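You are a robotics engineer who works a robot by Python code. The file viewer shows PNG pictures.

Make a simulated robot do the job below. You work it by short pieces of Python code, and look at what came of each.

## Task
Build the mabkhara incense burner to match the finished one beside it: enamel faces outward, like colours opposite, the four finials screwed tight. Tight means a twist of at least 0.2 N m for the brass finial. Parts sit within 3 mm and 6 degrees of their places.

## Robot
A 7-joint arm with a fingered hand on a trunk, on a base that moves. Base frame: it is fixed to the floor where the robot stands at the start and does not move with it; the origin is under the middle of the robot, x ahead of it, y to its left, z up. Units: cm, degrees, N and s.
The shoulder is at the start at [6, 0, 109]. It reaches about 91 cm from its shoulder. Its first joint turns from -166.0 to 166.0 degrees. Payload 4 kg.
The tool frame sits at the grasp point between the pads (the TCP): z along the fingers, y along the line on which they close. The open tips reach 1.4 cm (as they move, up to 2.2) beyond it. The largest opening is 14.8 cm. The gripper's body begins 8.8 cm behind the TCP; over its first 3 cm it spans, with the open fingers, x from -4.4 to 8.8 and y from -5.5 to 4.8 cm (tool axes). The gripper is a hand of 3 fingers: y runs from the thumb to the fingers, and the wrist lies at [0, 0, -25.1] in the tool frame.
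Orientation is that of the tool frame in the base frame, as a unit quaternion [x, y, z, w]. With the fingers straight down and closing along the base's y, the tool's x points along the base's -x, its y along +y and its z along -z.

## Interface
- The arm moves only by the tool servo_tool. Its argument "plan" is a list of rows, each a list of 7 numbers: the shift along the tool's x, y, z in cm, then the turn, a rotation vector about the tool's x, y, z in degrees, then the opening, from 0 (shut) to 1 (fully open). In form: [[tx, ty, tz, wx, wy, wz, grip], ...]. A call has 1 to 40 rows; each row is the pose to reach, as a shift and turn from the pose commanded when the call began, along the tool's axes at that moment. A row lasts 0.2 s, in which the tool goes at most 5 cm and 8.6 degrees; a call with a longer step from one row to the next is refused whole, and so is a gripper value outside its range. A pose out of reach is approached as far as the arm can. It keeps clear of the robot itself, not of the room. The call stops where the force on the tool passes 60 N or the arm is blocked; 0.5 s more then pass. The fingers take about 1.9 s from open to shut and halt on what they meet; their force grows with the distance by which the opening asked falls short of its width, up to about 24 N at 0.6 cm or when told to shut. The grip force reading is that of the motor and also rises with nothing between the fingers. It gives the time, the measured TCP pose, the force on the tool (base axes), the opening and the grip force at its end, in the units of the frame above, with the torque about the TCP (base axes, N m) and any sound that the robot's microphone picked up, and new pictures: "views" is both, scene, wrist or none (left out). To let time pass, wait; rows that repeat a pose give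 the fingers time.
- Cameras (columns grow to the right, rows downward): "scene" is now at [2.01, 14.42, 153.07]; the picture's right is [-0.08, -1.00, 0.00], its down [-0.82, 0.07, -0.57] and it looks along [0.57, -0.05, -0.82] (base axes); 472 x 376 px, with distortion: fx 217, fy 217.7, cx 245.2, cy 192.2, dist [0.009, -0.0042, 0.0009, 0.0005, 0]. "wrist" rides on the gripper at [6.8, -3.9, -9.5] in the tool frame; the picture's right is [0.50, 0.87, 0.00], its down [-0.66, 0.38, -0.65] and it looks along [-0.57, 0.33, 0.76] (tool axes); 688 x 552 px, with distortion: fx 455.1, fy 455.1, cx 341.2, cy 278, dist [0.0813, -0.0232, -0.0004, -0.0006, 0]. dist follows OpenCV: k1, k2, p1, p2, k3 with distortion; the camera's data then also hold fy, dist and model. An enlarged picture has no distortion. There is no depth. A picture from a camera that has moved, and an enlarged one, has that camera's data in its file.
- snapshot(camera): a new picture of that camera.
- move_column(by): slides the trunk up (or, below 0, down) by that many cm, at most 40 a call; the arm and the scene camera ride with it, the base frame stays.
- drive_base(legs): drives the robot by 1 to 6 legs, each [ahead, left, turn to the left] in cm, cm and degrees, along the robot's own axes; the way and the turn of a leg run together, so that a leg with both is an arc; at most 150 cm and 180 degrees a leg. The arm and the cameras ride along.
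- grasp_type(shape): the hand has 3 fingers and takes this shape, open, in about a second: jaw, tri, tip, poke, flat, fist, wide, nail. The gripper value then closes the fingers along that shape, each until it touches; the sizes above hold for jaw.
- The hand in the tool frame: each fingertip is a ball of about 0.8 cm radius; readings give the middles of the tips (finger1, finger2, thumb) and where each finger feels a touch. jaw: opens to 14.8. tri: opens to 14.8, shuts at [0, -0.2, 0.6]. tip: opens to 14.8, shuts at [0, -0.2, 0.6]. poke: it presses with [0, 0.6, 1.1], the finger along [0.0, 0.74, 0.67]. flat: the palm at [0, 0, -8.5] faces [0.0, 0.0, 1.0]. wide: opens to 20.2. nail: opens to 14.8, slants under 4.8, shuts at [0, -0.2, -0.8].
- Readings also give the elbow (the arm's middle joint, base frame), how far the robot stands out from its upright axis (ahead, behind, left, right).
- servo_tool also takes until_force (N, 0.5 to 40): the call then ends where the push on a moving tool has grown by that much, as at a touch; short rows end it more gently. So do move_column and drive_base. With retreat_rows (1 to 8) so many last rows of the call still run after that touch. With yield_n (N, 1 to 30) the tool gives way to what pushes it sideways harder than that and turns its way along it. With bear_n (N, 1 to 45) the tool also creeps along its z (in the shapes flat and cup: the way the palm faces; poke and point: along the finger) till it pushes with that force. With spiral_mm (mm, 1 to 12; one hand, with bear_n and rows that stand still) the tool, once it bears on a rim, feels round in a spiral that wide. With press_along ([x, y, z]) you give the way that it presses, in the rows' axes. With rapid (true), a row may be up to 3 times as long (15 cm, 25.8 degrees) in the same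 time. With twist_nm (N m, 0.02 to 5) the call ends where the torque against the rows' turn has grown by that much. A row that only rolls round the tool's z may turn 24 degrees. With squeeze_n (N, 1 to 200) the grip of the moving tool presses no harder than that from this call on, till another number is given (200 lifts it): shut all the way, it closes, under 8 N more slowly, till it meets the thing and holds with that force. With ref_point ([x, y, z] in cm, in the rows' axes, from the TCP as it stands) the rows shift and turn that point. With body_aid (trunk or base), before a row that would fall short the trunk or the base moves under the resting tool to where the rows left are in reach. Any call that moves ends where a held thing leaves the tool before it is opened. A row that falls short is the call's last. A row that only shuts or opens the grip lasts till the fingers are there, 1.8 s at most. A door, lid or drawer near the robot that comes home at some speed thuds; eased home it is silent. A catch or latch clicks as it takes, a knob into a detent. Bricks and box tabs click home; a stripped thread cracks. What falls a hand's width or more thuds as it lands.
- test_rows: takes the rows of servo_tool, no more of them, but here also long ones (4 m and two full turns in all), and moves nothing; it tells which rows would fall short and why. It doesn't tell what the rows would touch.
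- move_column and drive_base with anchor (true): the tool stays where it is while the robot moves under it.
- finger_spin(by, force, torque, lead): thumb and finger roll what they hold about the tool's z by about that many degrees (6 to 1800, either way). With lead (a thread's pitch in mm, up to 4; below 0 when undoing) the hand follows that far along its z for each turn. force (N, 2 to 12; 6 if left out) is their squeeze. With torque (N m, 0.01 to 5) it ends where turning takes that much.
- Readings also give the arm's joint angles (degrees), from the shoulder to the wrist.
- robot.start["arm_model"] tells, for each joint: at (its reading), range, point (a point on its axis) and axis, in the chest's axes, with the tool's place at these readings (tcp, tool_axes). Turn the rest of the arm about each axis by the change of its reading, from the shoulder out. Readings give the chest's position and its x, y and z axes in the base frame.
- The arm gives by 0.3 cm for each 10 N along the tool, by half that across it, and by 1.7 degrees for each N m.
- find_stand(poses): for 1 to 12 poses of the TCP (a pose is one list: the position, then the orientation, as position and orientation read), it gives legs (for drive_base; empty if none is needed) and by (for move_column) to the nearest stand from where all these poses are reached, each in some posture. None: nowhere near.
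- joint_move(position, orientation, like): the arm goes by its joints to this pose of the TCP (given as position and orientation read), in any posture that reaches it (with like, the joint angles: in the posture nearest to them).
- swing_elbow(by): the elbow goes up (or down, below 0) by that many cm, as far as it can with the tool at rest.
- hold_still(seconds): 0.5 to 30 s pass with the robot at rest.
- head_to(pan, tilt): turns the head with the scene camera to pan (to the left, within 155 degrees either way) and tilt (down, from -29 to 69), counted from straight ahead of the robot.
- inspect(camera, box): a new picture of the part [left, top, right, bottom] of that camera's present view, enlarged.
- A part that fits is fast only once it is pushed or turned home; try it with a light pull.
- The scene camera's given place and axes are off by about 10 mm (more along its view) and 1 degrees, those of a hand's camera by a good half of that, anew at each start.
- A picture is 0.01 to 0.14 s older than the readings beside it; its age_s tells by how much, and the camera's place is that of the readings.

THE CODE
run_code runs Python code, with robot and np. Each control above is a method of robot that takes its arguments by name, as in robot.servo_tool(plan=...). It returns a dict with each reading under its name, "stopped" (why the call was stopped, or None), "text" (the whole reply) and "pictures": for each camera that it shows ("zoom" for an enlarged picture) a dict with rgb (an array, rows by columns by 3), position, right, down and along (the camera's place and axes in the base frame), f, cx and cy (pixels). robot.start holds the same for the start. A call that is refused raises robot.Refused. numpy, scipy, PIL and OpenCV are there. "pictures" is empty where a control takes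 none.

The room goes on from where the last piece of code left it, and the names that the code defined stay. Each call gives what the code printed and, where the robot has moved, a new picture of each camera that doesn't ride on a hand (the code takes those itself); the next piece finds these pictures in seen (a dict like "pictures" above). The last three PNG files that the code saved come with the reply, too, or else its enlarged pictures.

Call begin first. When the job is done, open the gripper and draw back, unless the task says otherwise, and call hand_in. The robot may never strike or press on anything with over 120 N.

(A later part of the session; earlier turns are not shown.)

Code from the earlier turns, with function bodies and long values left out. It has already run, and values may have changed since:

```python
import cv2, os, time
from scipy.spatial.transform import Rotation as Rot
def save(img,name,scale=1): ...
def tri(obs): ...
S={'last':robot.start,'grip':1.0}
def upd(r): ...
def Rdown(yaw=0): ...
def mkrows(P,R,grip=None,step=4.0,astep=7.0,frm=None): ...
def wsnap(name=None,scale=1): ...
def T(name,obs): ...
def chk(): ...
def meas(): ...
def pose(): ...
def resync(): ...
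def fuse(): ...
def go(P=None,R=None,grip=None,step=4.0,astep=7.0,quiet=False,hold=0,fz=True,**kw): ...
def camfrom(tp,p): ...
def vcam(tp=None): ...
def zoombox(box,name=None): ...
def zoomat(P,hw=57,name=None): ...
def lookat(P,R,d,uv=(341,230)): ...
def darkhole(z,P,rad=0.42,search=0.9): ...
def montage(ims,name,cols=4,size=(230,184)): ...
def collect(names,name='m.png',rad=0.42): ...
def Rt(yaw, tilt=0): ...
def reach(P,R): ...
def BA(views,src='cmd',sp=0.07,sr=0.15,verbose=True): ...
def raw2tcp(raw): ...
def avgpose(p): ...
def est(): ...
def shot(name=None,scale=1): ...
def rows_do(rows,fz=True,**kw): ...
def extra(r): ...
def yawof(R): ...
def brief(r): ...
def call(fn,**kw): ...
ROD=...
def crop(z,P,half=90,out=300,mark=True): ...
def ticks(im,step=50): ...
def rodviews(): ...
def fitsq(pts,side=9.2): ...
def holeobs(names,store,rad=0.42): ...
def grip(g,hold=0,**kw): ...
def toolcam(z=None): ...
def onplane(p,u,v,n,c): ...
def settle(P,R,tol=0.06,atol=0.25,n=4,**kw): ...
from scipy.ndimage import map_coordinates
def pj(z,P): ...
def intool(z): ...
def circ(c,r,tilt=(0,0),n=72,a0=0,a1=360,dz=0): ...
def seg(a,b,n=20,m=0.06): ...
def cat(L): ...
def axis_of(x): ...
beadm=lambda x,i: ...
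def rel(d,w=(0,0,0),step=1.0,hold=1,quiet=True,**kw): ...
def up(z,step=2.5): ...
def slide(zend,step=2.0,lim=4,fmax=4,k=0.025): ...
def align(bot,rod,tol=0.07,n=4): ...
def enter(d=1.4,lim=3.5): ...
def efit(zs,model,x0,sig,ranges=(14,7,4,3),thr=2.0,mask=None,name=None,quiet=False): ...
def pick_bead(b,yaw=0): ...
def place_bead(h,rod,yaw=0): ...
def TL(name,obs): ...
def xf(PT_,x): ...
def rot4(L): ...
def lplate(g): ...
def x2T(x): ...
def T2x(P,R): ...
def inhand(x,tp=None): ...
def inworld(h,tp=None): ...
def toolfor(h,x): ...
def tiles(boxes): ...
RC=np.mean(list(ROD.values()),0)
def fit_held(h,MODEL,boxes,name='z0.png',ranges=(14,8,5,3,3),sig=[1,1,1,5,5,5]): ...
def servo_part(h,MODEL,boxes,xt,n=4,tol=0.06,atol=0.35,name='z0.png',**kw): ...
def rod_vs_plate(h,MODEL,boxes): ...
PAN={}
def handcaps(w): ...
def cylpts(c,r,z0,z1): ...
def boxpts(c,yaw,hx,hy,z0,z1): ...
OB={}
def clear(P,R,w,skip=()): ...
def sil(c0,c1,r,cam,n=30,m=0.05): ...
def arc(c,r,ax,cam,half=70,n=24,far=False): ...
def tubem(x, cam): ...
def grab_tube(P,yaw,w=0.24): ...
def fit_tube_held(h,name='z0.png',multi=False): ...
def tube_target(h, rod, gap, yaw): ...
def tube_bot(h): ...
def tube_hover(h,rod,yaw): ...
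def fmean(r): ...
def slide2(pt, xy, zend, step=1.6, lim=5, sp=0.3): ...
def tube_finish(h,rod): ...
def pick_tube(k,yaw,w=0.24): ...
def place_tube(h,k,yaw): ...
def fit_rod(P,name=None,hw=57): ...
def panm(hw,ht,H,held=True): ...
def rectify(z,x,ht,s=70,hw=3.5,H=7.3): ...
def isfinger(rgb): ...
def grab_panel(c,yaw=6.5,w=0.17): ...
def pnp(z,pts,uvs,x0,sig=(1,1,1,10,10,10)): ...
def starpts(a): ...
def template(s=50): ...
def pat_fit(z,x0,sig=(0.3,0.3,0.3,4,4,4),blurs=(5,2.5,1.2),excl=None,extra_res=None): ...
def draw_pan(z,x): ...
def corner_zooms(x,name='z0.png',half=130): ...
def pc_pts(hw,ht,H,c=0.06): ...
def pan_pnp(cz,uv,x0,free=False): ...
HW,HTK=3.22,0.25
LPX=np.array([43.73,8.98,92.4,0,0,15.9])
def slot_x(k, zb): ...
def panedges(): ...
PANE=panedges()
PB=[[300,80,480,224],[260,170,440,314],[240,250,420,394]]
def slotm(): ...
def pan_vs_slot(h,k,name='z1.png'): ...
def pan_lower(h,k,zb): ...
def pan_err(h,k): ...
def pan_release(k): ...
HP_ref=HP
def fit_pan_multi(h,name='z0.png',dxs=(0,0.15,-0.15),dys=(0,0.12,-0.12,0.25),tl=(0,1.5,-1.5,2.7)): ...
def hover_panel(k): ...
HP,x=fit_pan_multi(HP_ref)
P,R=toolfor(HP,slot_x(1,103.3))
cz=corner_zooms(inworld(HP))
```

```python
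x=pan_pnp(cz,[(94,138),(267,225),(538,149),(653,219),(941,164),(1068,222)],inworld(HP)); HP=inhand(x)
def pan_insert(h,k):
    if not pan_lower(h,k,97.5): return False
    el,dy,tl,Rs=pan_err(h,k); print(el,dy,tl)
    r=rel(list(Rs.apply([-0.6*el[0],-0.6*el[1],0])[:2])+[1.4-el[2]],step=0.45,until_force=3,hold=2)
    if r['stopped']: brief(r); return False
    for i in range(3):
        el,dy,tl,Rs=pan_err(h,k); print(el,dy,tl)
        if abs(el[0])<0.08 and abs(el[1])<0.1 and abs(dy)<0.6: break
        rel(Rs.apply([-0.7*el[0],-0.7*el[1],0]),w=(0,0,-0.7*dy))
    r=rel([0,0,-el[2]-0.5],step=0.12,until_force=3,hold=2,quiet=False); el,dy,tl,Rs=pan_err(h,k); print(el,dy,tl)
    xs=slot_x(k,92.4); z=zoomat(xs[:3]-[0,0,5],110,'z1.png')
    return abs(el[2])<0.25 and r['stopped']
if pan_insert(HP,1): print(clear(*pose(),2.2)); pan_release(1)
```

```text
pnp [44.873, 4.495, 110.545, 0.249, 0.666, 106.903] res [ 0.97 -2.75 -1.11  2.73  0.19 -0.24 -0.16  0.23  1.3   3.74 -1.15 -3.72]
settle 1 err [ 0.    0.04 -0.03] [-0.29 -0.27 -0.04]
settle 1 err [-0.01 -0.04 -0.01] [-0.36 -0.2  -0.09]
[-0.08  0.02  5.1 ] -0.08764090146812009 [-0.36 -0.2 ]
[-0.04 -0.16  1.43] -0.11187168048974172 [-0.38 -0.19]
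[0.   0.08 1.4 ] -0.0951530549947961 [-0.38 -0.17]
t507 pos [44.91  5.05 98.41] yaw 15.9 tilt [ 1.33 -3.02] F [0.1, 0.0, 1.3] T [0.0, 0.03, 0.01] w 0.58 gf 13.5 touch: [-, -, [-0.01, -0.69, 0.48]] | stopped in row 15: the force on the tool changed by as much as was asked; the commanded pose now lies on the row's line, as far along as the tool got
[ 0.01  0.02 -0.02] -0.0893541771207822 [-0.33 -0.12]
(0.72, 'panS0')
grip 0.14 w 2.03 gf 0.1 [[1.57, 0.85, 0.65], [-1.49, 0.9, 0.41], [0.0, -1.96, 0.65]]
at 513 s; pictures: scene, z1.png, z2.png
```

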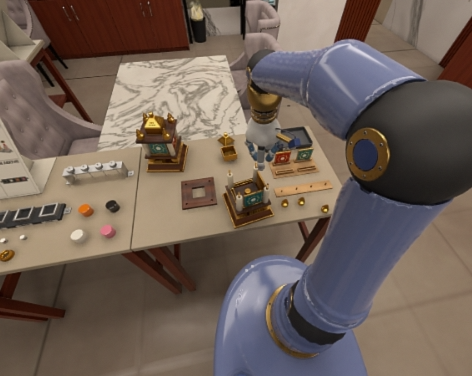

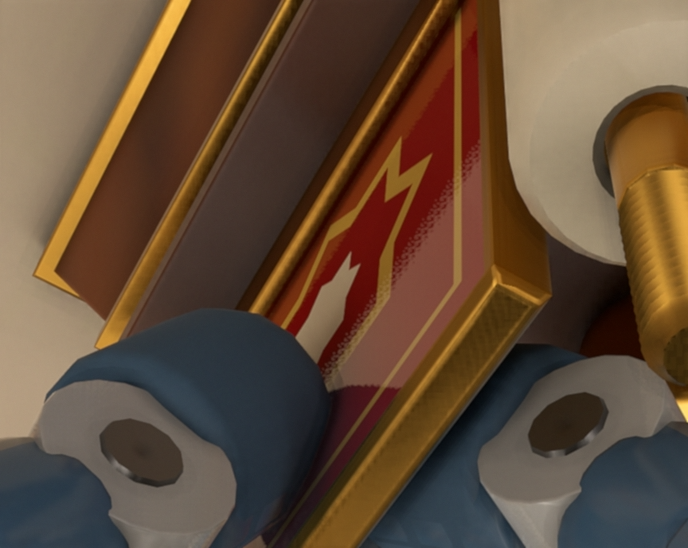

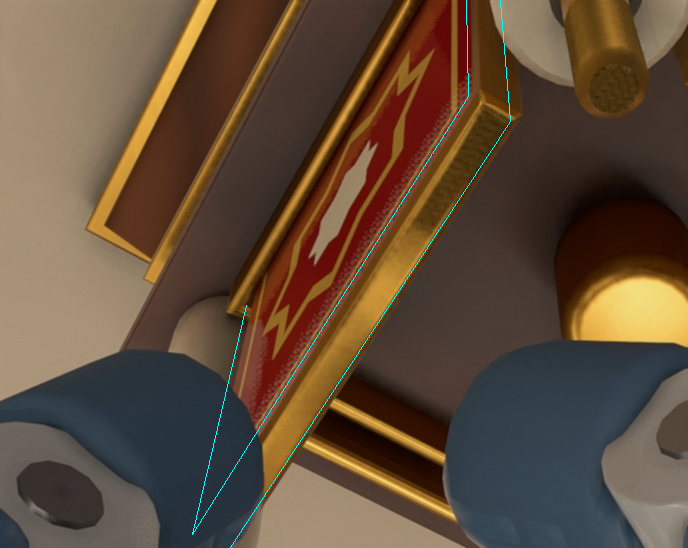

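```python
def grab_panel(c,yaw=6.5,w=0.17):
    R=Rdown(yaw-90); G=np.array([c[0],c[1],91.6])-R.apply([0,-0.28,0])
    go(G+[0,0,4],R,grip=w,quiet=True,hold=2); settle(G+[0,0,3],R,tol=0.12,atol=0.4,n=2)
    r=go(G,R,step=0.6,until_force=3,quiet=True)
    if r['stopped']: brief(r); return None
    settle(G,R,tol=0.1,atol=0.4,n=2)
    grip(0,hold=8,squeeze_n=14); brief(S['last'])
    h=inhand([c[0],c[1],92.3,0,0,yaw])
    r=rel([0,0,1.8],step=0.3,until_force=5,hold=2,quiet=False)
    if r['stopped']: return None
    rel([0,0,7.5],step=1.5,hold=2,quiet=False)
    return h
HP_ref=HP
zp=hover_panel('BL')
HP=grab_panel(PAN['BL'][:3]+[-0.03,-0.05,0]); OB.pop('panBL')
HP,x=fit_pan_multi(HP_ref); os.remove('z0.png')
p,r=pose(); go([p[0]-4,p[1]+1,103],r,quiet=True); go([54,-4,109.6],r,quiet=True)
P,R=toolfor(HP,slot_x(3,103.3)); print(yawof(R),reach(P,R))
go(P,R,quiet=False,hold=2,step=3)
cz=corner_zooms(inworld(HP))
```

```text
settle 1 err [0.01 0.05 0.02] [ 0.02 -0.01 -0.12]
settle 0 err [ 0.05 -0.02 -0.08] [-0.05  0.03  0.34]
grip 0 w 0.41 gf 14.0 [[0.41, 0.49, 0.56], [-0.55, 0.57, 0.5], [-0.01, -1.07, 0.6]] touch: [[0.36, 0.2, 0.58], -, [-0.07, -0.6, 0.62]]
t523 pos [63.34 -7.16 91.53] yaw -83.2 tilt [ 0.02 -0.01] F [-0.1, -0.12, 0.11] T [0.01, 0.03, -0.03] w 0.41 gf 14.0 touch: [[0.36, 0.2, 0.58], -, [-0.07, -0.6, 0.62]]
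t525 pos [63.23 -7.25 93.42] yaw -83.1 tilt [0.06 0.03] F [0.05, -0.12, -0.44] T [0.03, 0.01, 0.0] w 0.44 gf 14.4 touch: [[0.29, 0.11, 0.48], -, [0.03, -0.55, 0.63]]
t527 pos [ 63.2   -7.32 100.93] yaw -83.1 tilt [0.07 0.01] F [-0.41, -0.03, -0.5] T [0.0, 0.01, 0.0] w 0.44 gf 13.9 touch: [[0.23, 0.23, 0.59], -, [-0.07, -0.58, 0.58]]
panel [ 62.8   -7.43 101.98   0.61  -1.6    6.18] score 226 hand [-0.06 -0.41 -1.05]
-163.43588441913366 every row is in reach
t532 pos [ 42.41  13.11 109.18] yaw -163.6 tilt [-1.03  1.92] F [-0.04, 0.75, -0.91] T [-0.01, 0.01, -0.04] w 0.49 gf 13.2 touch: [-, -, [0.09, -0.58, 0.55]]
at 532 s; pictures: scene, z1.png, z0.png
```

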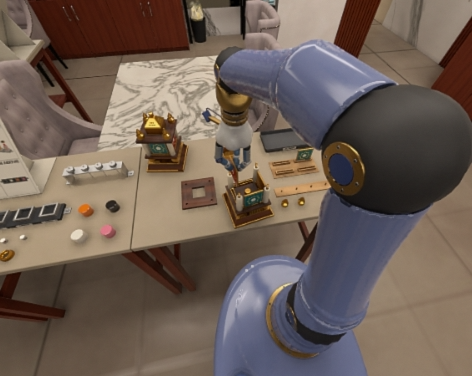

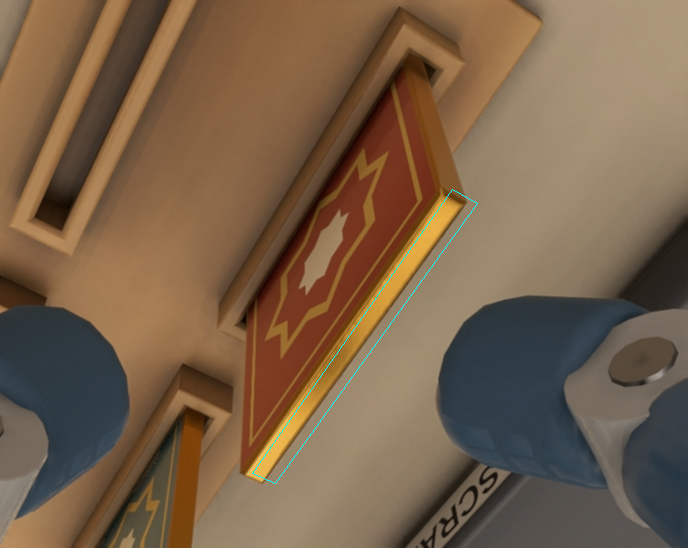

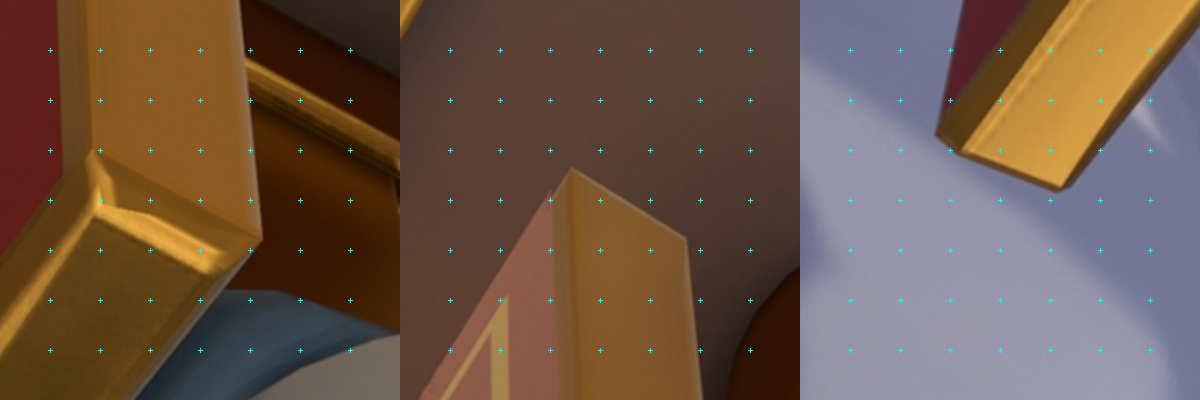

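```python
x=pan_pnp(cz,[(93,151),(262,239),(571,168),(686,240),(935,134),(1062,191)],inworld(HP)); HP=inhand(x)
LPX0=LPX.copy()
def see_plate(name='z2.png'):
    z=zoombox([190,0,490,240])
    x=efit(z,lambda x,_:xf(LPM4,x),LPX0,[.3,.3,0,0,0,1],ranges=(7,5,3,3),mask=isfinger,name=name); return x
LPM4=cat(rot4([seg([6.21,-6.21,0],[6.21,6.21,0],40),seg([5.155,-3.5,.975],[5.155,3.5,.975],30),seg([4.068,-3.5,.975],[4.068,3.5,.975],30),seg([4.068,3.522,.975],[5.155,3.522,.975],6,.2),seg([4.068,-3.522,.975],[5.155,-3.522,.975],6,.2)]))
P,R=toolfor(HP,slot_x(3,103.0)); go(P,R,quiet=True,hold=2)
xs=[see_plate('z1.png')]
for k in ('FL','BL'): fit_rod(ROD[k])
pan_lower(HP,3,99.5); xs.append(see_plate())
```

```text
pnp [42.198, 13.434, 110.154, -0.088, -0.959, -74.007] res [ 0.29 -1.26 -0.29  1.18  0.65  0.69 -0.47 -0.85  1.15  3.34 -1.33 -3.01]
fit [43.762, 9.122, 92.4, 0.0, 0.0, 15.768] n 226 inl 0.70 med 0.51
rod [38.08 12.25] d [0. 0.] q 0.00
rod [47.03 14.81] d [0.06 0.12] q 1.00
settle 1 err [ 0.05 -0.11  0.02] [-0.1  -0.14 -0.  ]
settle 0 err [-0.04  0.03  0.  ] [-0.06  0.36  0.02]
fit [43.759, 9.13, 92.4, 0.0, 0.0, 15.633] n 172 inl 0.69 med 0.63
at 536 s; pictures: scene, z1.png, z2.png
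```

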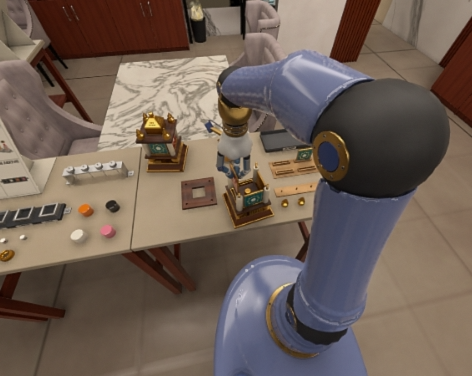

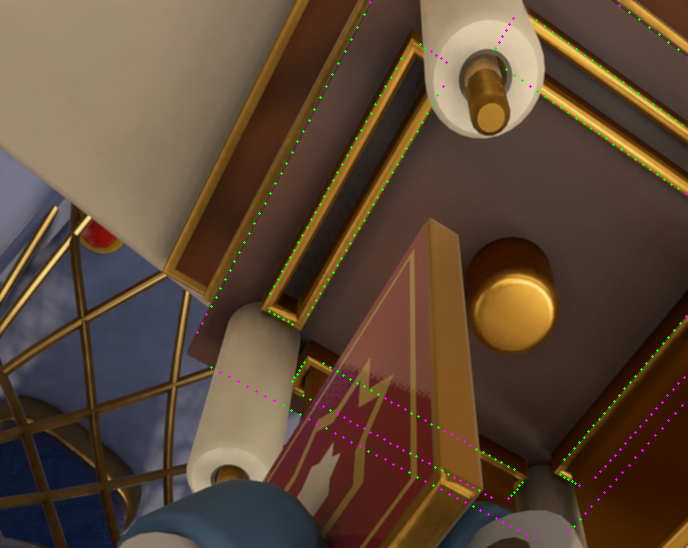

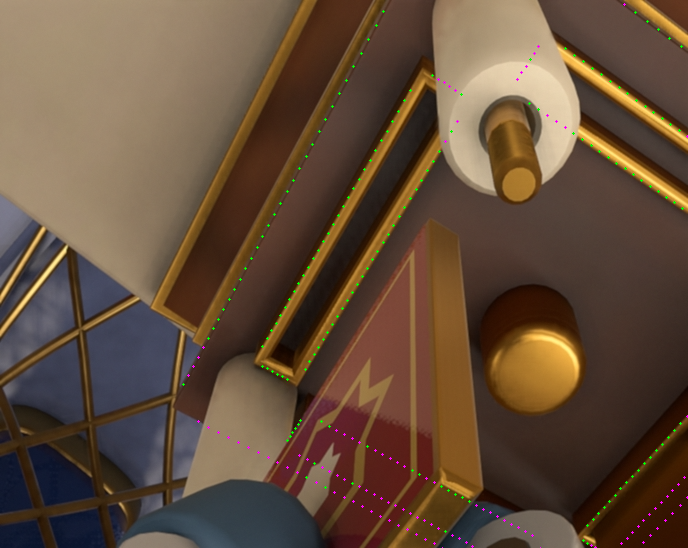

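```python
LPX=np.mean(xs,0)
if pan_insert(HP,3): print(clear(*pose(),2.2)); pan_release(3)
LPX=LPX0.copy()
print(S['last']['text'].split('joint angles')[1][:160])
```

```text
settle 1 err [ 0.01 -0.05 -0.  ] [-0.01  0.   -0.24]
settle 1 err [-0.06 -0.02 -0.05] [-0.16 -0.05 -0.28]
[ 0.02 -0.06  5.05] -0.27568541421061354 [-0.16 -0.05]
[0.08 0.07 1.32] -0.22490837354467885 [-0.11 -0.11]
[ 0.06 -0.02  1.4 ] -0.272601125982618 [-0.15 -0.05]
t545 pos [42.66 13.23 98.42] yaw -164.2 tilt [-1.89  1.87] F [0.0, -1.0, 1.5] T [-0.04, 0.05, 0.02] w 0.5 gf 13.9 touch: [-, -, [0.04, -0.58, 0.5]] | stopped in row 15: the force on the tool changed by as much as was asked; the commanded pose now lies on the row's line, as far along as the tool got
[ 0.02 -0.05 -0.  ] -0.2501000908994797 [-0.16 -0.09]
(0.66, 'tubeBL')
grip 0.14 w 2.19 gf 0.1 [[1.49, 0.89, 0.57], [-1.55, 0.85, 0.58], [-0.01, -1.9, 0.58]] 
: [-10.9, 7.8, 8.1, 104.4, 1.4, 69.0, 92.6]
elbow: [13.98, 1.78, 142.25]
joints allow a turn about the tool's z of: [80.0, -270.0]
trunk travel left (down, up):
at 550 s; pictures: scene, z1.png, z2.png
```

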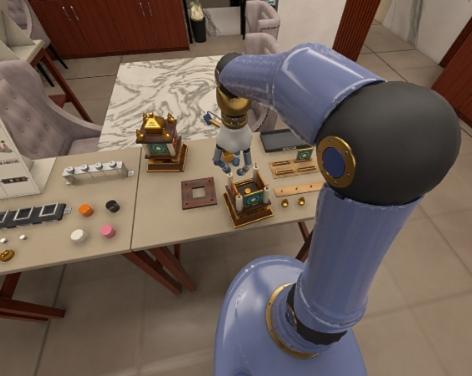

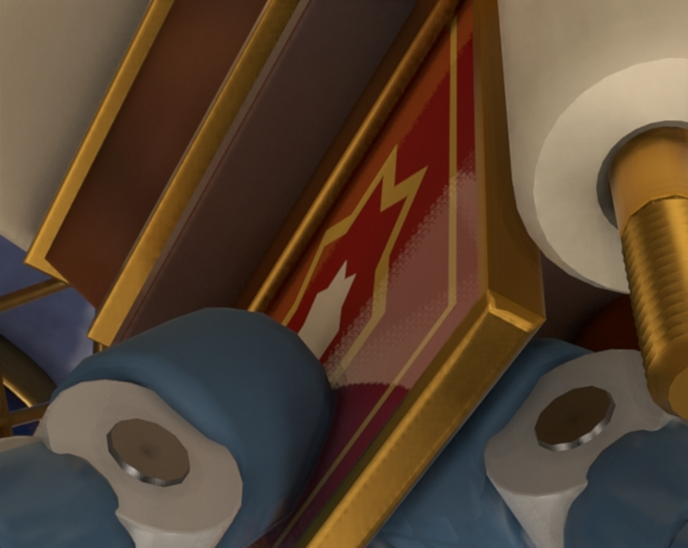

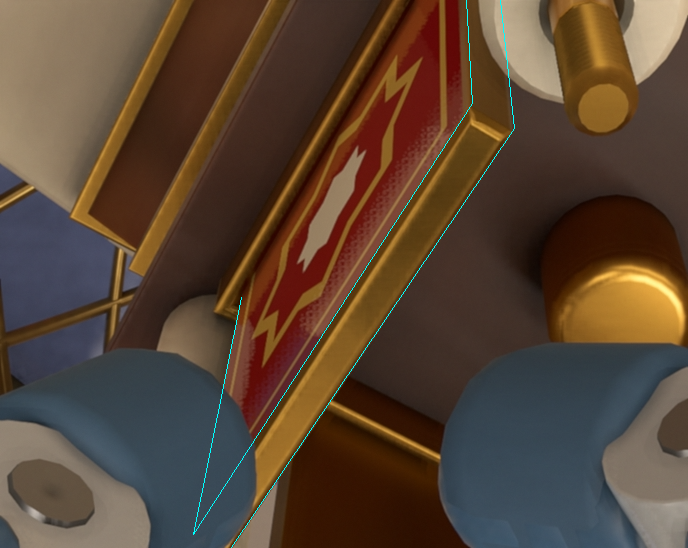

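```python
go([48,8,109],Rdown(-83.5),quiet=True)
p,r=pose()
for turn in (189.4,-170.6):
    rows=[[0,0,0,0,0,-turn/2,0.14]]
    Rr=Rot.from_euler('z',turn,degrees=True)*r
    d1=r.inv().apply(np.array([48.2,10.3,109])-p); d2=r.inv().apply(np.array([48.2,10.3,98.4])-p)
    n=24
    rows=[[float(v) for v in list(d1*i/n)+[0,0,-turn*i/n,0.14]] for i in range(1,n+1)]+[[float(v) for v in list(d1+(d2-d1)*i/4)+[0,0,-turn,0.14]] for i in range(1,5)]
    print(turn,robot.test_rows(plan=rows)['text'])
```

```text
189.4 every row is in reach
fingertips at the last pose, as now bent (base frame): [[47.7, 8.6, 97.9], [46.8, 11.7, 97.8], [50.0, 10.9, 97.8]]
-170.6 every row is in reach
fingertips at the last pose, as now bent (base frame): [[47.7, 8.6, 97.9], [46.8, 11.7, 97.8], [50.0, 10.9, 97.8]]
at 553 s; pictures: scene
```

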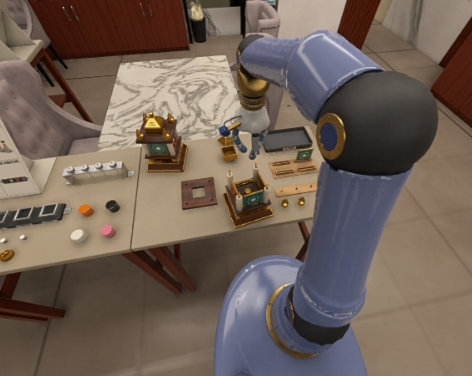

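```python
HP_ref=HP
zp=hover_panel('BR'); os.remove('z1.png')
HP=grab_panel(PAN['BR'][:3]+[-0.05,-0.05,0]); OB.pop('panBR')
HP,x=fit_pan_multi(HP_ref); os.remove('z0.png')
p,r=pose(); go([p[0]-5,p[1]+3,103],r,quiet=True); go([53,-8,109.6],r,quiet=True)
go([48,8,109.6],Rdown(0),quiet=True,step=3)
P,R=toolfor(HP,slot_x(2,103.3)); print(yawof(R),reach(P,R))
go(P,R,quiet=False,hold=2,step=3)
print(S['last']['joint angles'])
cz=corner_zooms(inworld(HP))
```

```text
settle 1 err [-0.02  0.08 -0.15] [-0.18 -0.14  0.36]
settle 1 err [-0.05  0.01  0.01] [ 0.13  0.28 -0.01]
grip 0 w 0.45 gf 13.6 [[0.47, 0.5, 0.48], [-0.6, 0.52, 0.43], [0.0, -1.1, 0.66]] touch: [[0.23, 0.16, 0.52], -, [0.05, -0.56, 0.6]]
t564 pos [ 64.24 -16.67  91.59] yaw -83.5 tilt [-0.3   0.12] F [-0.3, 0.2, 0.09] T [-0.02, 0.01, -0.02] w 0.45 gf 13.6 touch: [[0.23, 0.16, 0.52], -, [0.05, -0.56, 0.6]]
t566 pos [ 64.33 -16.66  93.24] yaw -83.5 tilt [-0.31  0.13] F [-0.45, 0.25, -0.72] T [0.01, 0.0, 0.02] w 0.46 gf 13.8 touch: [[0.2, 0.15, 0.45], -, [-0.04, -0.63, 0.64]]
t567 pos [ 64.36 -16.51 100.96] yaw -83.5 tilt [-0.27  0.16] F [-0.32, -0.18, -0.44] T [0.04, -0.03, -0.03] w 0.46 gf 13.8 touch: [[0.25, 0.22, 0.52], -, [0.01, -0.63, 0.63]]
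panel [ 63.96 -16.67 101.92   1.22  -2.48   6.3 ] score 233 hand [-0.1  -0.42 -0.96]
106.05189374212786 every row is in reach
t576 pos [ 47.83   9.91 109.39] yaw 106.2 tilt [2.61 1.57] F [0.3, 0.0, -0.25] T [0.0, -0.01, 0.02] w 0.45 gf 13.6 touch: [-, -, [0.08, -0.62, 0.62]]
[29.4, 15.6, 50.8, 97.8, -12.2, 69.6, -172.3]
at 576 s; pictures: scene, z0.png
```

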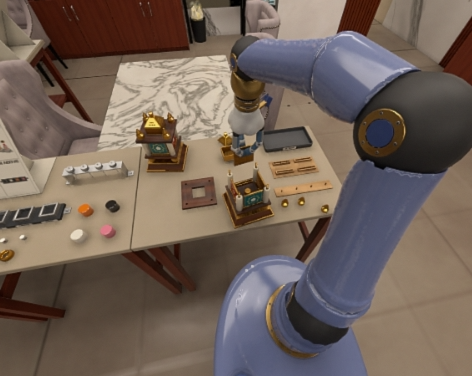

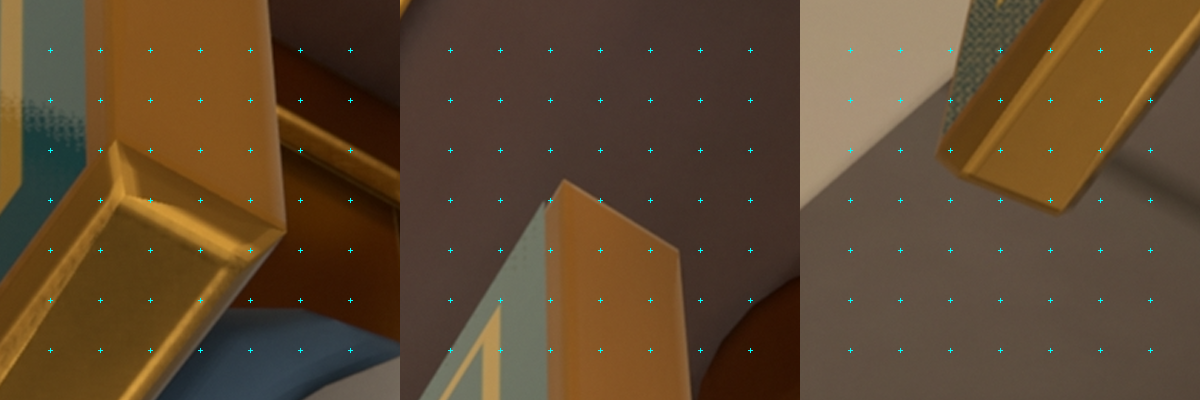

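```python
x=pan_pnp(cz,[(115,141),(286,231),(564,179),(679,251),(935,155),(1061,214)],inworld(HP)); HP=inhand(x)
P,R=toolfor(HP,slot_x(2,103.0)); go(P,R,quiet=False,hold=2)
xs=[see_plate('z1.png')]
fit_rod(ROD['BR'])
print(reach(*toolfor(HP,slot_x(2,92.4))))
pan_lower(HP,2,99.5); xs.append(see_plate()); print(S['last']['joint angles'])
```

```text
pnp [48.161, 10.097, 110.377, -0.177, 0.596, -163.905] res [ 0.85 -1.07 -0.91  1.    0.78  0.81 -0.59 -0.9   0.71  3.58 -0.83 -3.41]
t577 pos [ 47.75  10.04 108.94] yaw 105.7 tilt [3.11 1.51] F [-0.28, -0.15, -0.93] T [-0.02, -0.01, 0.01] w 0.45 gf 13.9 touch: [-, -, [-0.04, -0.51, 0.55]]
fit [43.746, 8.927, 92.4, 0.0, 0.0, 15.863] n 239 inl 0.59 med 1.03
rod [49.42  5.74] d [ 0.02 -0.05] q 1.00
every row is in reach
settle 0 err [-0.09 -0.03  0.  ] [-0.22  0.1  -0.32]
settle 1 err [-0.04 -0.1  -0.03] [-0.26  0.19 -0.27]
fit [43.753, 8.93, 92.4, 0.0, 0.0, 15.822] n 169 inl 0.53 med 0.85
[28.2, 17.3, 49.6, 103.0, -14.3, 62.9, -169.8]
at 580 s; pictures: scene, z1.png, z2.png
```

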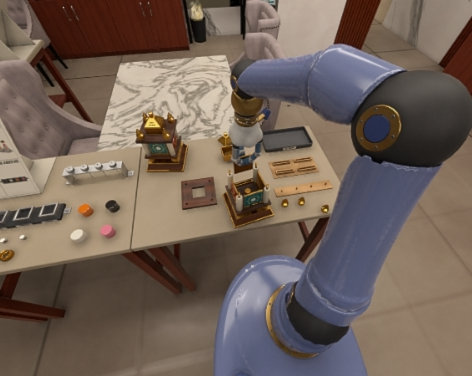

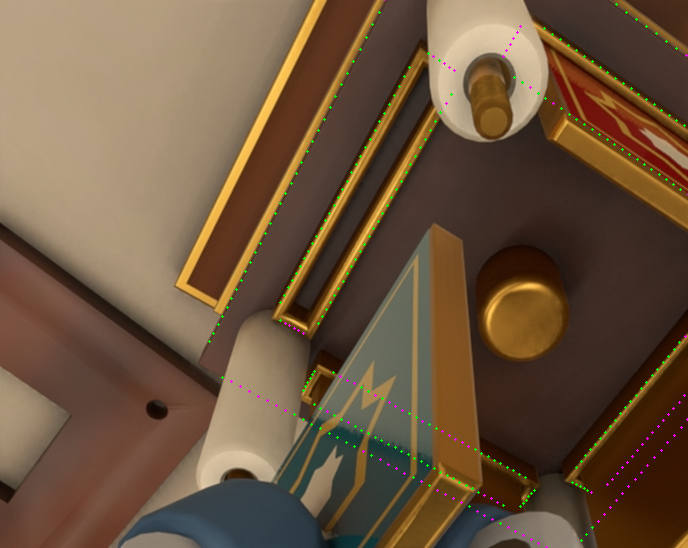

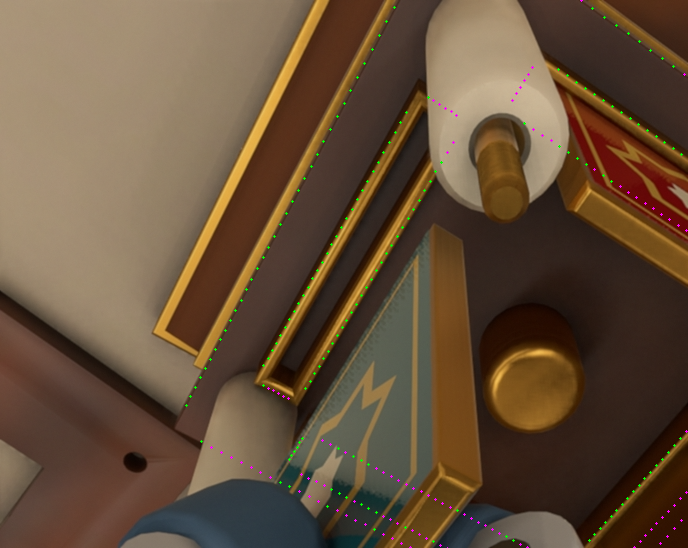

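```python
LPX=np.mean(xs,0)
if pan_insert(HP,2): print(clear(*pose(),2.2)); pan_release(2)
LPX=LPX0.copy()
```

```text
settle 0 err [-0.06 -0.05  0.  ] [-0.26  0.19 -0.22]
settle 0 err [0.06 0.02 0.05] [ 0.19 -0.15  0.21]
[-0.08 -0.02  5.15] 0.21052631787040355 [ 0.19 -0.15]
[-0.1  -0.08  1.41] 0.16227819980326785 [ 0.26 -0.16]
[0.06 0.01 1.39] 0.22192351243970165 [ 0.2  -0.15]
t588 pos [47.75 10.11 98.42] yaw 106.1 tilt [3.41 1.96] F [0.8, 0.2, 0.3] T [0.01, 0.0, -0.01] w 0.46 gf 13.6 touch: [-, -, [-0.05, -0.57, 0.6]] | stopped in row 14: the force on the tool changed by as much as was asked; the commanded pose now lies on the row's line, as far along as the tool got
[ 0.05 -0.14  0.01] 0.1633809943610629 [ 0.22 -0.2 ]
(0.62, 'panS1')
grip 0.14 w 2.11 gf 0.0 [[1.48, 0.91, 0.63], [-1.58, 0.9, 0.53], [0.0, -1.82, 0.6]]
at 593 s; pictures: scene, z1.png, z2.png
```

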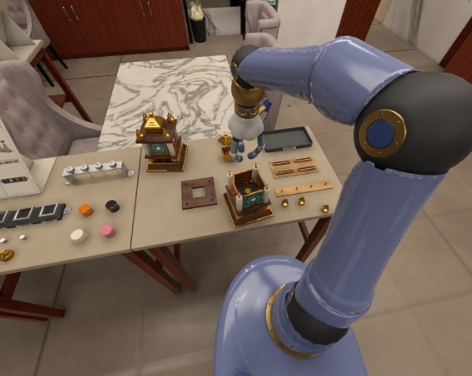

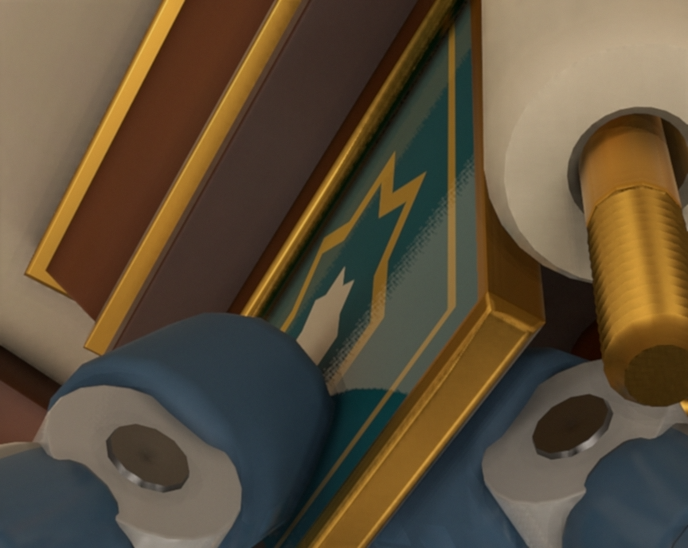

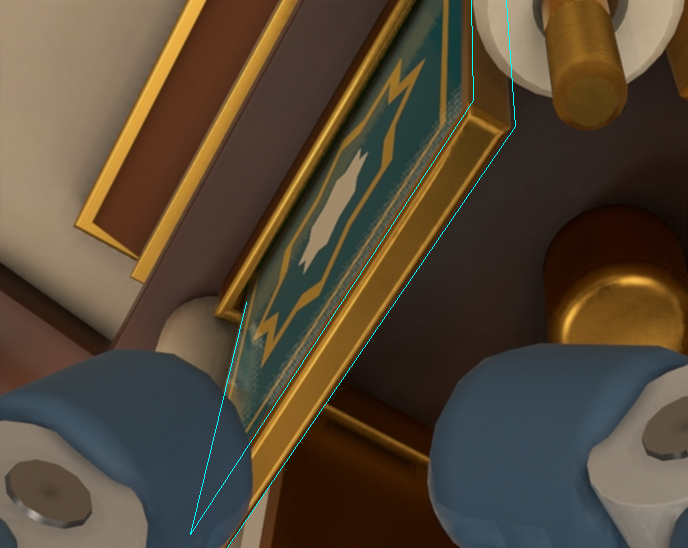

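```python
go([46,9,111],Rdown(40),quiet=True,grip=0.8)
R=Rt(-14.7,22); go(lookat([RC[0],RC[1],97],R,28,uv=(341,230)),R,hold=3)
z=zoomat([RC[0],RC[1],98],170); im=z['rgb'].copy()
for k in range(4):
    P,R=x2T(slot_x(k,92.4)); cv2.polylines(im,[np.round(pj(z,R.apply([[-.25,3.2,0],[.25,3.2,0],[.25,-3.2,0],[-.25,-3.2,0]])+P)).astype(np.int32)],True,(0,255,255),1)
save(im,'z0.png')
for k in ROD: fit_rod(ROD[k])
TP=np.array([50.72,27.18,86.0,0,0,6.07])
go([44,27,110],Rdown(-24),quiet=True); go([TP[0]-1,TP[1]+1,97],Rdown(-24),hold=2,step=3)
def tplate(g):
    hs,hr,hq,hp=g
    return cat(rot4([circ([hp,hp,0],hr,n=40),seg([hs,-hs,0],[hs,hs,0],50),seg([hq,-hq,0],[hq,hq,0],24)]))
z=zoomat(TP[:3],190)
x=efit(z,lambda x,_:xf(tplate(x[6:]),x),list(TP)+[6.4,0.4,2.3,4.61],[1,1,1,1,1,3,.3,.1,.3,0],ranges=(12,7,4,3),mask=isfinger,name='z1.png')
```

```text
t598 pos [ 41.9    8.52 112.04] yaw -12.5 tilt [-20.35  -5.9 ] F [0.2, -0.11, 0.28] T [-0.02, 0.02, -0.02] w 11.85 gf 0.1 
rod [40.54  3.47] d [0.04 0.12] q 1.00
rod [49.43  5.89] d [0.04 0.1 ] q 1.00
rod [47.02 14.79] d [0.05 0.1 ] q 1.00
rod [38.12 12.37] d [0.05 0.12] q 0.98
t601 pos [49.89 28.28 97.  ] yaw -23.7 tilt [ 0.16 -0.11] F [0.36, 0.38, -0.09] T [-0.01, 0.0, 0.0] w 11.85 gf 0.0 
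fit [50.67, 27.255, 86.045, -0.023, -0.001, 6.11, 6.402, 0.386, 2.455, 4.61] n 404 inl 0.99 med 0.12
at 601 s; pictures: scene, z0.png, z1.png
```

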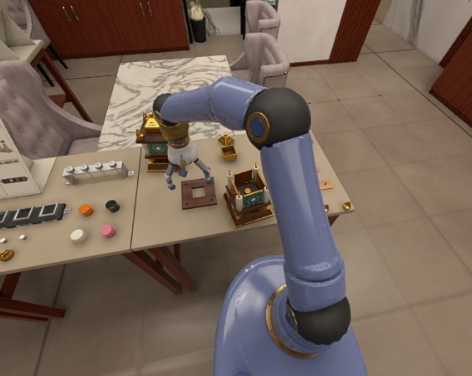

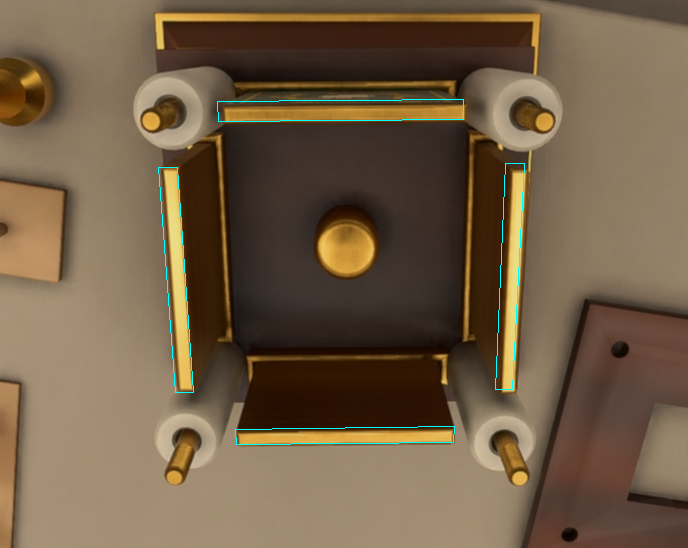

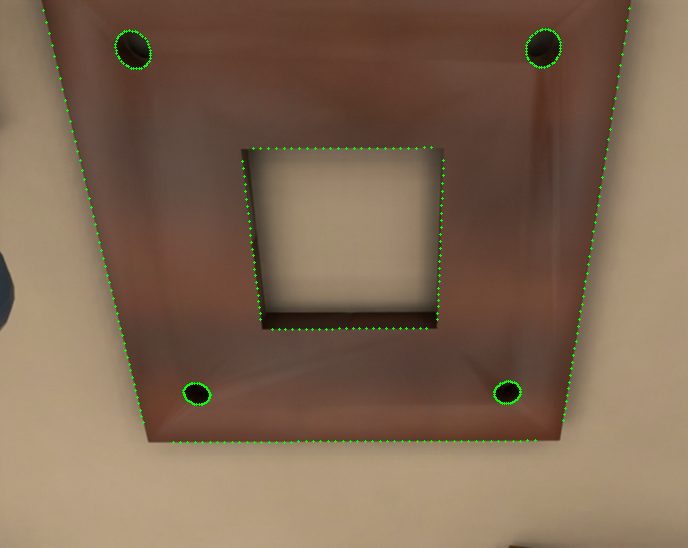

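```python
TPM=tplate([6.402,0.388,2.455,4.61]); TP=np.array([50.70,27.22,86.0,0,0,6.09])
R=Rdown(6.09); G=TP[:3]+R.apply([0,5.45,0])
go([G[0],G[1],92],R,grip=0.5,quiet=True,hold=3); settle([G[0],G[1],88.2],R,tol=0.12,atol=0.3,n=3)
print(S['last']['fingertips'])
r=go([G[0],G[1],86.1],R,step=0.15,until_force=3,hold=2); print(r['text'].split('fingertips')[1][:200])
_=shot('w0.png')
```

```text
settle 2 err [0.11 0.04 0.1 ] [-0.01  0.44  0.11]
[[3.86, 2.16, 0.57], [-3.94, 2.14, 0.63], [0.0, -4.38, 0.57]]
t608 pos [50.19 32.63 86.51] yaw 6.0 tilt [-0.08  0.32] F [0.8, 0.2, 3.1] T [0.04, 0.04, -0.02] w 7.3 gf 0.1 touch: [[4.04, 2.03, 1.55], [-4.02, 2.12, 1.54], -] | stopped in row 13: the force on the tool changed by as much as was asked; the commanded pose now lies on the row's line, as far along as the tool got
: [[3.86, 2.16, 0.57], [-3.94, 2.14, 0.63], [-0.09, -4.45, 0.6]]
touch: [[4.04, 2.03, 1.55], [-4.02, 2.12, 1.54], -]
joint angles: [-16.6, 52.0, 32.1, 81.0, -30.1, 55.5, -40.2]
elbow: [32.86, 9.92, 12
at 608 s; pictures: scene, w0.png
```

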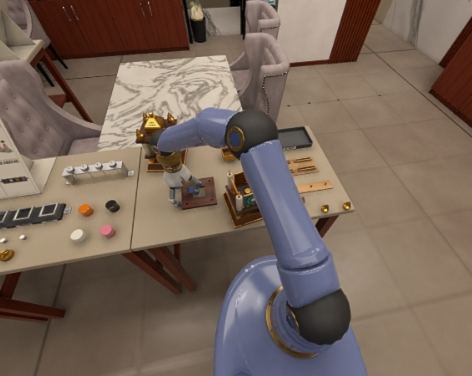

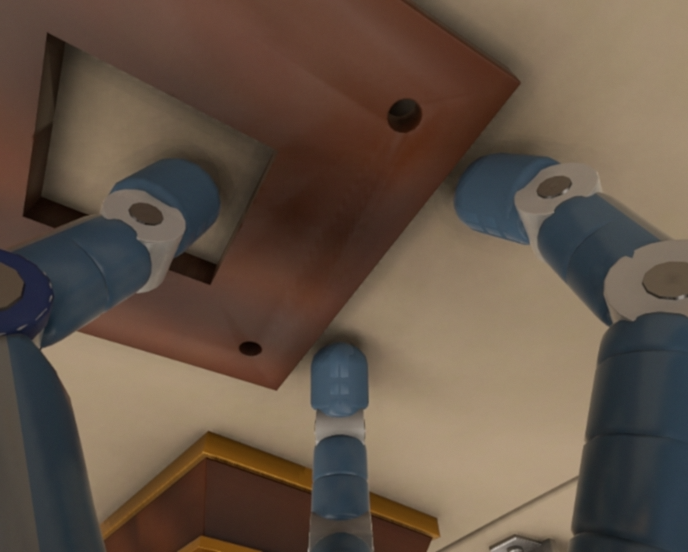

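```python
rel([0,0,-0.1],quiet=False)
grip(0,hold=8,squeeze_n=16); brief(S['last'])
HTP=inhand(TP)
TB=[[0,0,300,240],[260,0,560,240],[0,190,340,462]]
HTP,x=fit_held(HTP,TPM,TB,ranges=(25,14,8,4,3),name=None)
rel([0,0,1.2],step=0.25,hold=4,quiet=False); print(S['last']['fingertips'])
HTP,x=fit_held(HTP,TPM,TB,ranges=(25,14,8,4,3))
```

```text
t608 pos [50.21 32.61 86.51] yaw 6.0 tilt [-0.04  0.33] F [0.8, -1.0, 2.8] T [0.06, -0.01, -0.02] w 7.32 gf 0.1 touch: [[4.04, 2.2, 1.46], [-4.11, 2.01, 1.48], -]
grip 0 w 4.48 gf 16.2 [[0.72, 1.2, -0.01], [-0.98, 1.18, 0.14], [0.01, -3.72, 0.52]] touch: [[0.67, 0.68, 0.82], [-0.89, 0.68, 0.76], [0.02, -3.38, 0.54]]
t612 pos [50.13 32.72 86.56] yaw 6.1 tilt [-0.08  0.44] F [-0.28, 0.6, 3.28] T [0.1, 0.02, 0.05] w 4.48 gf 16.2 touch: [[0.67, 0.68, 0.82], [-0.89, 0.68, 0.76], [0.02, -3.38, 0.54]]
fit [50.761, 26.989, 86.175, -1.305, -0.062, 5.921] n 235 inl 0.95 med 0.21
t614 pos [50.08 32.63 87.65] yaw 6.0 tilt [-0.11  0.33] F [0.4, -0.05, -1.01] T [0.05, -0.01, 0.02] w 4.38 gf 15.4 touch: [[0.64, 0.51, 1.04], [-0.84, 0.57, 0.92], [0.04, -3.43, 0.65]]
[[0.63, 0.97, 0.16], [-0.98, 0.94, 0.03], [-0.01, -3.94, 0.6]]
fit [50.688, 26.765, 87.295, -2.416, -1.249, 5.211] n 236 inl 0.97 med 0.18
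at 614 s; pictures: scene, z0.png
```

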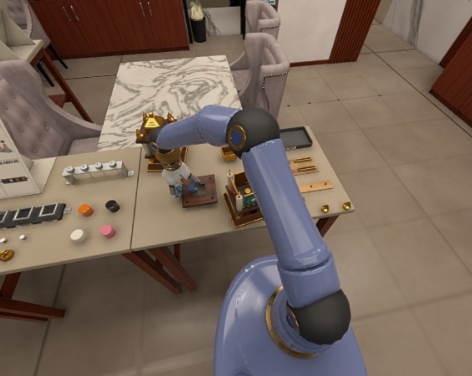

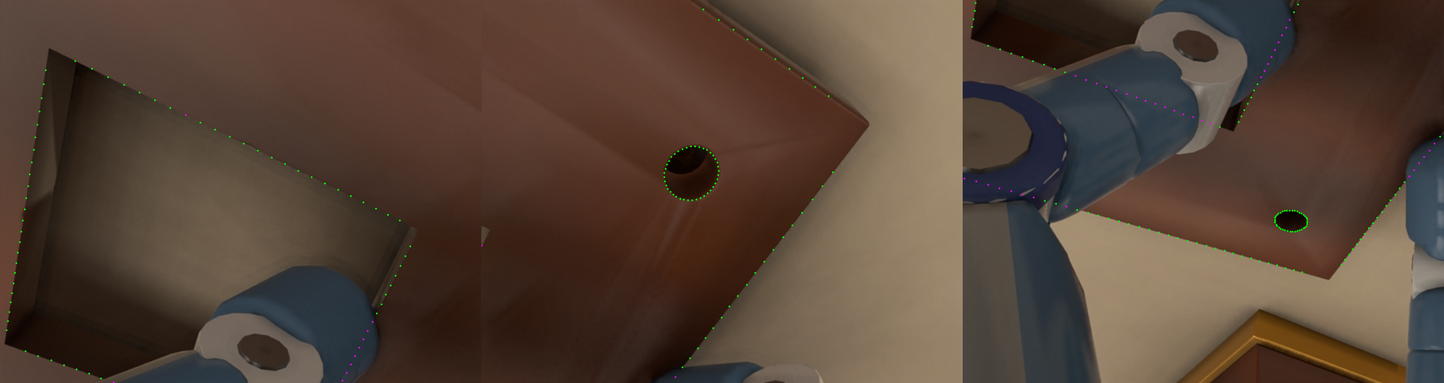

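```python
def hstat(h):
    x=T2x(Rdown(0).apply(h[0]),Rdown(0)*h[1]); return x
print(hstat(HTP))
for i in range(3):
    r=upd(robot.hold_still(seconds=3)); est()
    HTP,x=fit_held(HTP,TPM,TB,ranges=(14,8,4,3),name=None); print(hstat(HTP),r['grip_width'],r['grip_force'],r['fingertips'],extra(r),r['mean force'])
_=shot('w0.png'); _=zoomat(pose()[0]+[0,0.5,-0.6],110,'z0.png')
```

```text
[-0.01 -5.9  -0.32 -2.88 -1.06 -0.8 ]
fit [50.704, 26.749, 87.29, -2.469, -2.068, 5.615] n 237 inl 0.97 med 0.17
[ 0.   -5.92 -0.31 -3.02 -1.87 -0.39] 4.39 16.3 [[0.79, 1.02, 0.21], [-0.98, 0.94, 0.03], [-0.01, -3.94, 0.6]] touch: [[0.72, 0.54, 1.03], [-0.88, 0.46, 0.92], [0.05, -3.38, 0.63]] [-0.04, 0.01, -1.01]
fit [50.704, 26.749, 87.29, -2.473, -2.07, 5.614] n 237 inl 0.97 med 0.17
[ 0.   -5.92 -0.31 -3.02 -1.87 -0.39] 4.39 15.5 [[0.79, 1.02, 0.21], [-0.98, 0.94, 0.03], [-0.01, -3.94, 0.6]] touch: [[0.69, 0.44, 0.99], [-0.94, 0.46, 0.92], [0.02, -3.39, 0.56]] [-0.2, 0.03, -1.02]
fit [50.704, 26.749, 87.29, -2.477, -2.069, 5.614] n 237 inl 0.97 med 0.17
[ 0.   -5.92 -0.31 -3.02 -1.87 -0.39] 4.39 15.8 [[0.79, 1.02, 0.21], [-0.98, 0.94, 0.03], [-0.01, -3.94, 0.6]] touch: [[0.69, 0.45, 1.03], [-0.91, 0.52, 0.86], [0.02, -3.38, 0.59]] [-0.08, -0.06, -0.96]
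at 623 s; pictures: scene, w0.png, z0.png
```

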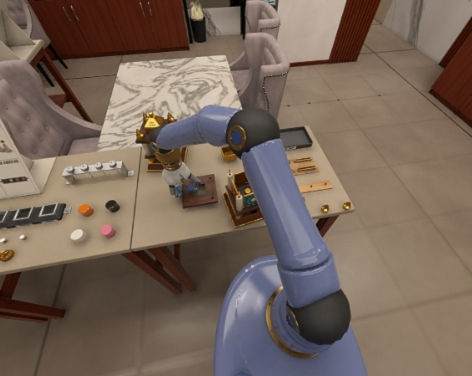

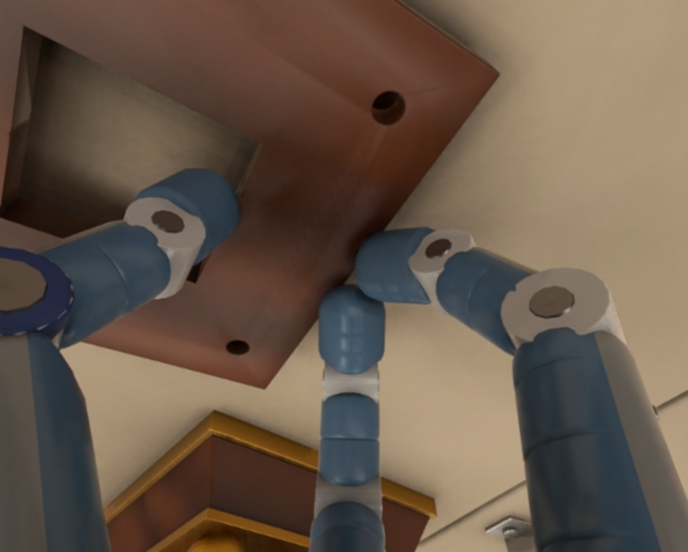

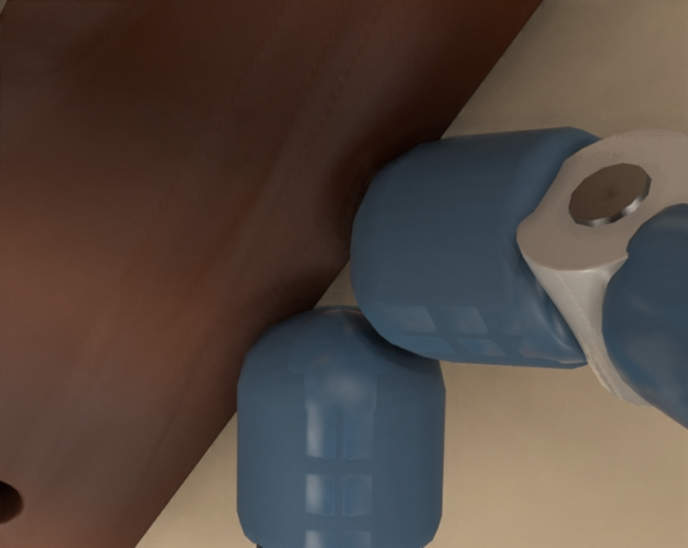

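```python
r=rel([0,0,-1.3],step=0.1,until_force=3,hold=2,quiet=False)
grip(0.5,hold=3); brief(S['last'])
rel([0,0,6],step=1.0); 
go([TP[0]-1,TP[1]+1,97],Rdown(-24),hold=3,step=3,grip=0.8,quiet=True)
z=zoomat(TP[:3],190)
TP=efit(z,lambda x,_:xf(TPM,x),TP,[1,1,1,1,1,3],ranges=(25,12,7,4,3),mask=isfinger,name='z1.png')
```

```text
t625 pos [50.15 32.57 86.76] yaw 6.0 tilt [-0.02  0.33] F [0.4, 0.4, -0.8] T [0.06, 0.02, -0.01] w 4.39 gf 16.6 touch: [[0.68, 0.52, 0.93], [-1.04, 0.54, 1.02], [-0.03, -3.44, 0.58]] | stopped in row 11: the force on the tool changed by as much as was asked; the commanded pose now lies on the row's line, as far along as the tool got
grip 0.5 w 7.36 gf 0.1 [[3.9, 2.15, 0.6], [-3.83, 2.21, 0.6], [0.0, -4.52, 0.62]] 
t627 pos [50.15 32.58 86.74] yaw 6.0 tilt [-0.    0.28] F [0.17, 0.11, 0.11] T [0.02, 0.01, 0.01] w 7.36 gf 0.1 
fit [50.743, 26.712, 86.078, -0.1, 0.016, 5.333] n 406 inl 0.96 med 0.14
at 631 s; pictures: scene, z1.png
```

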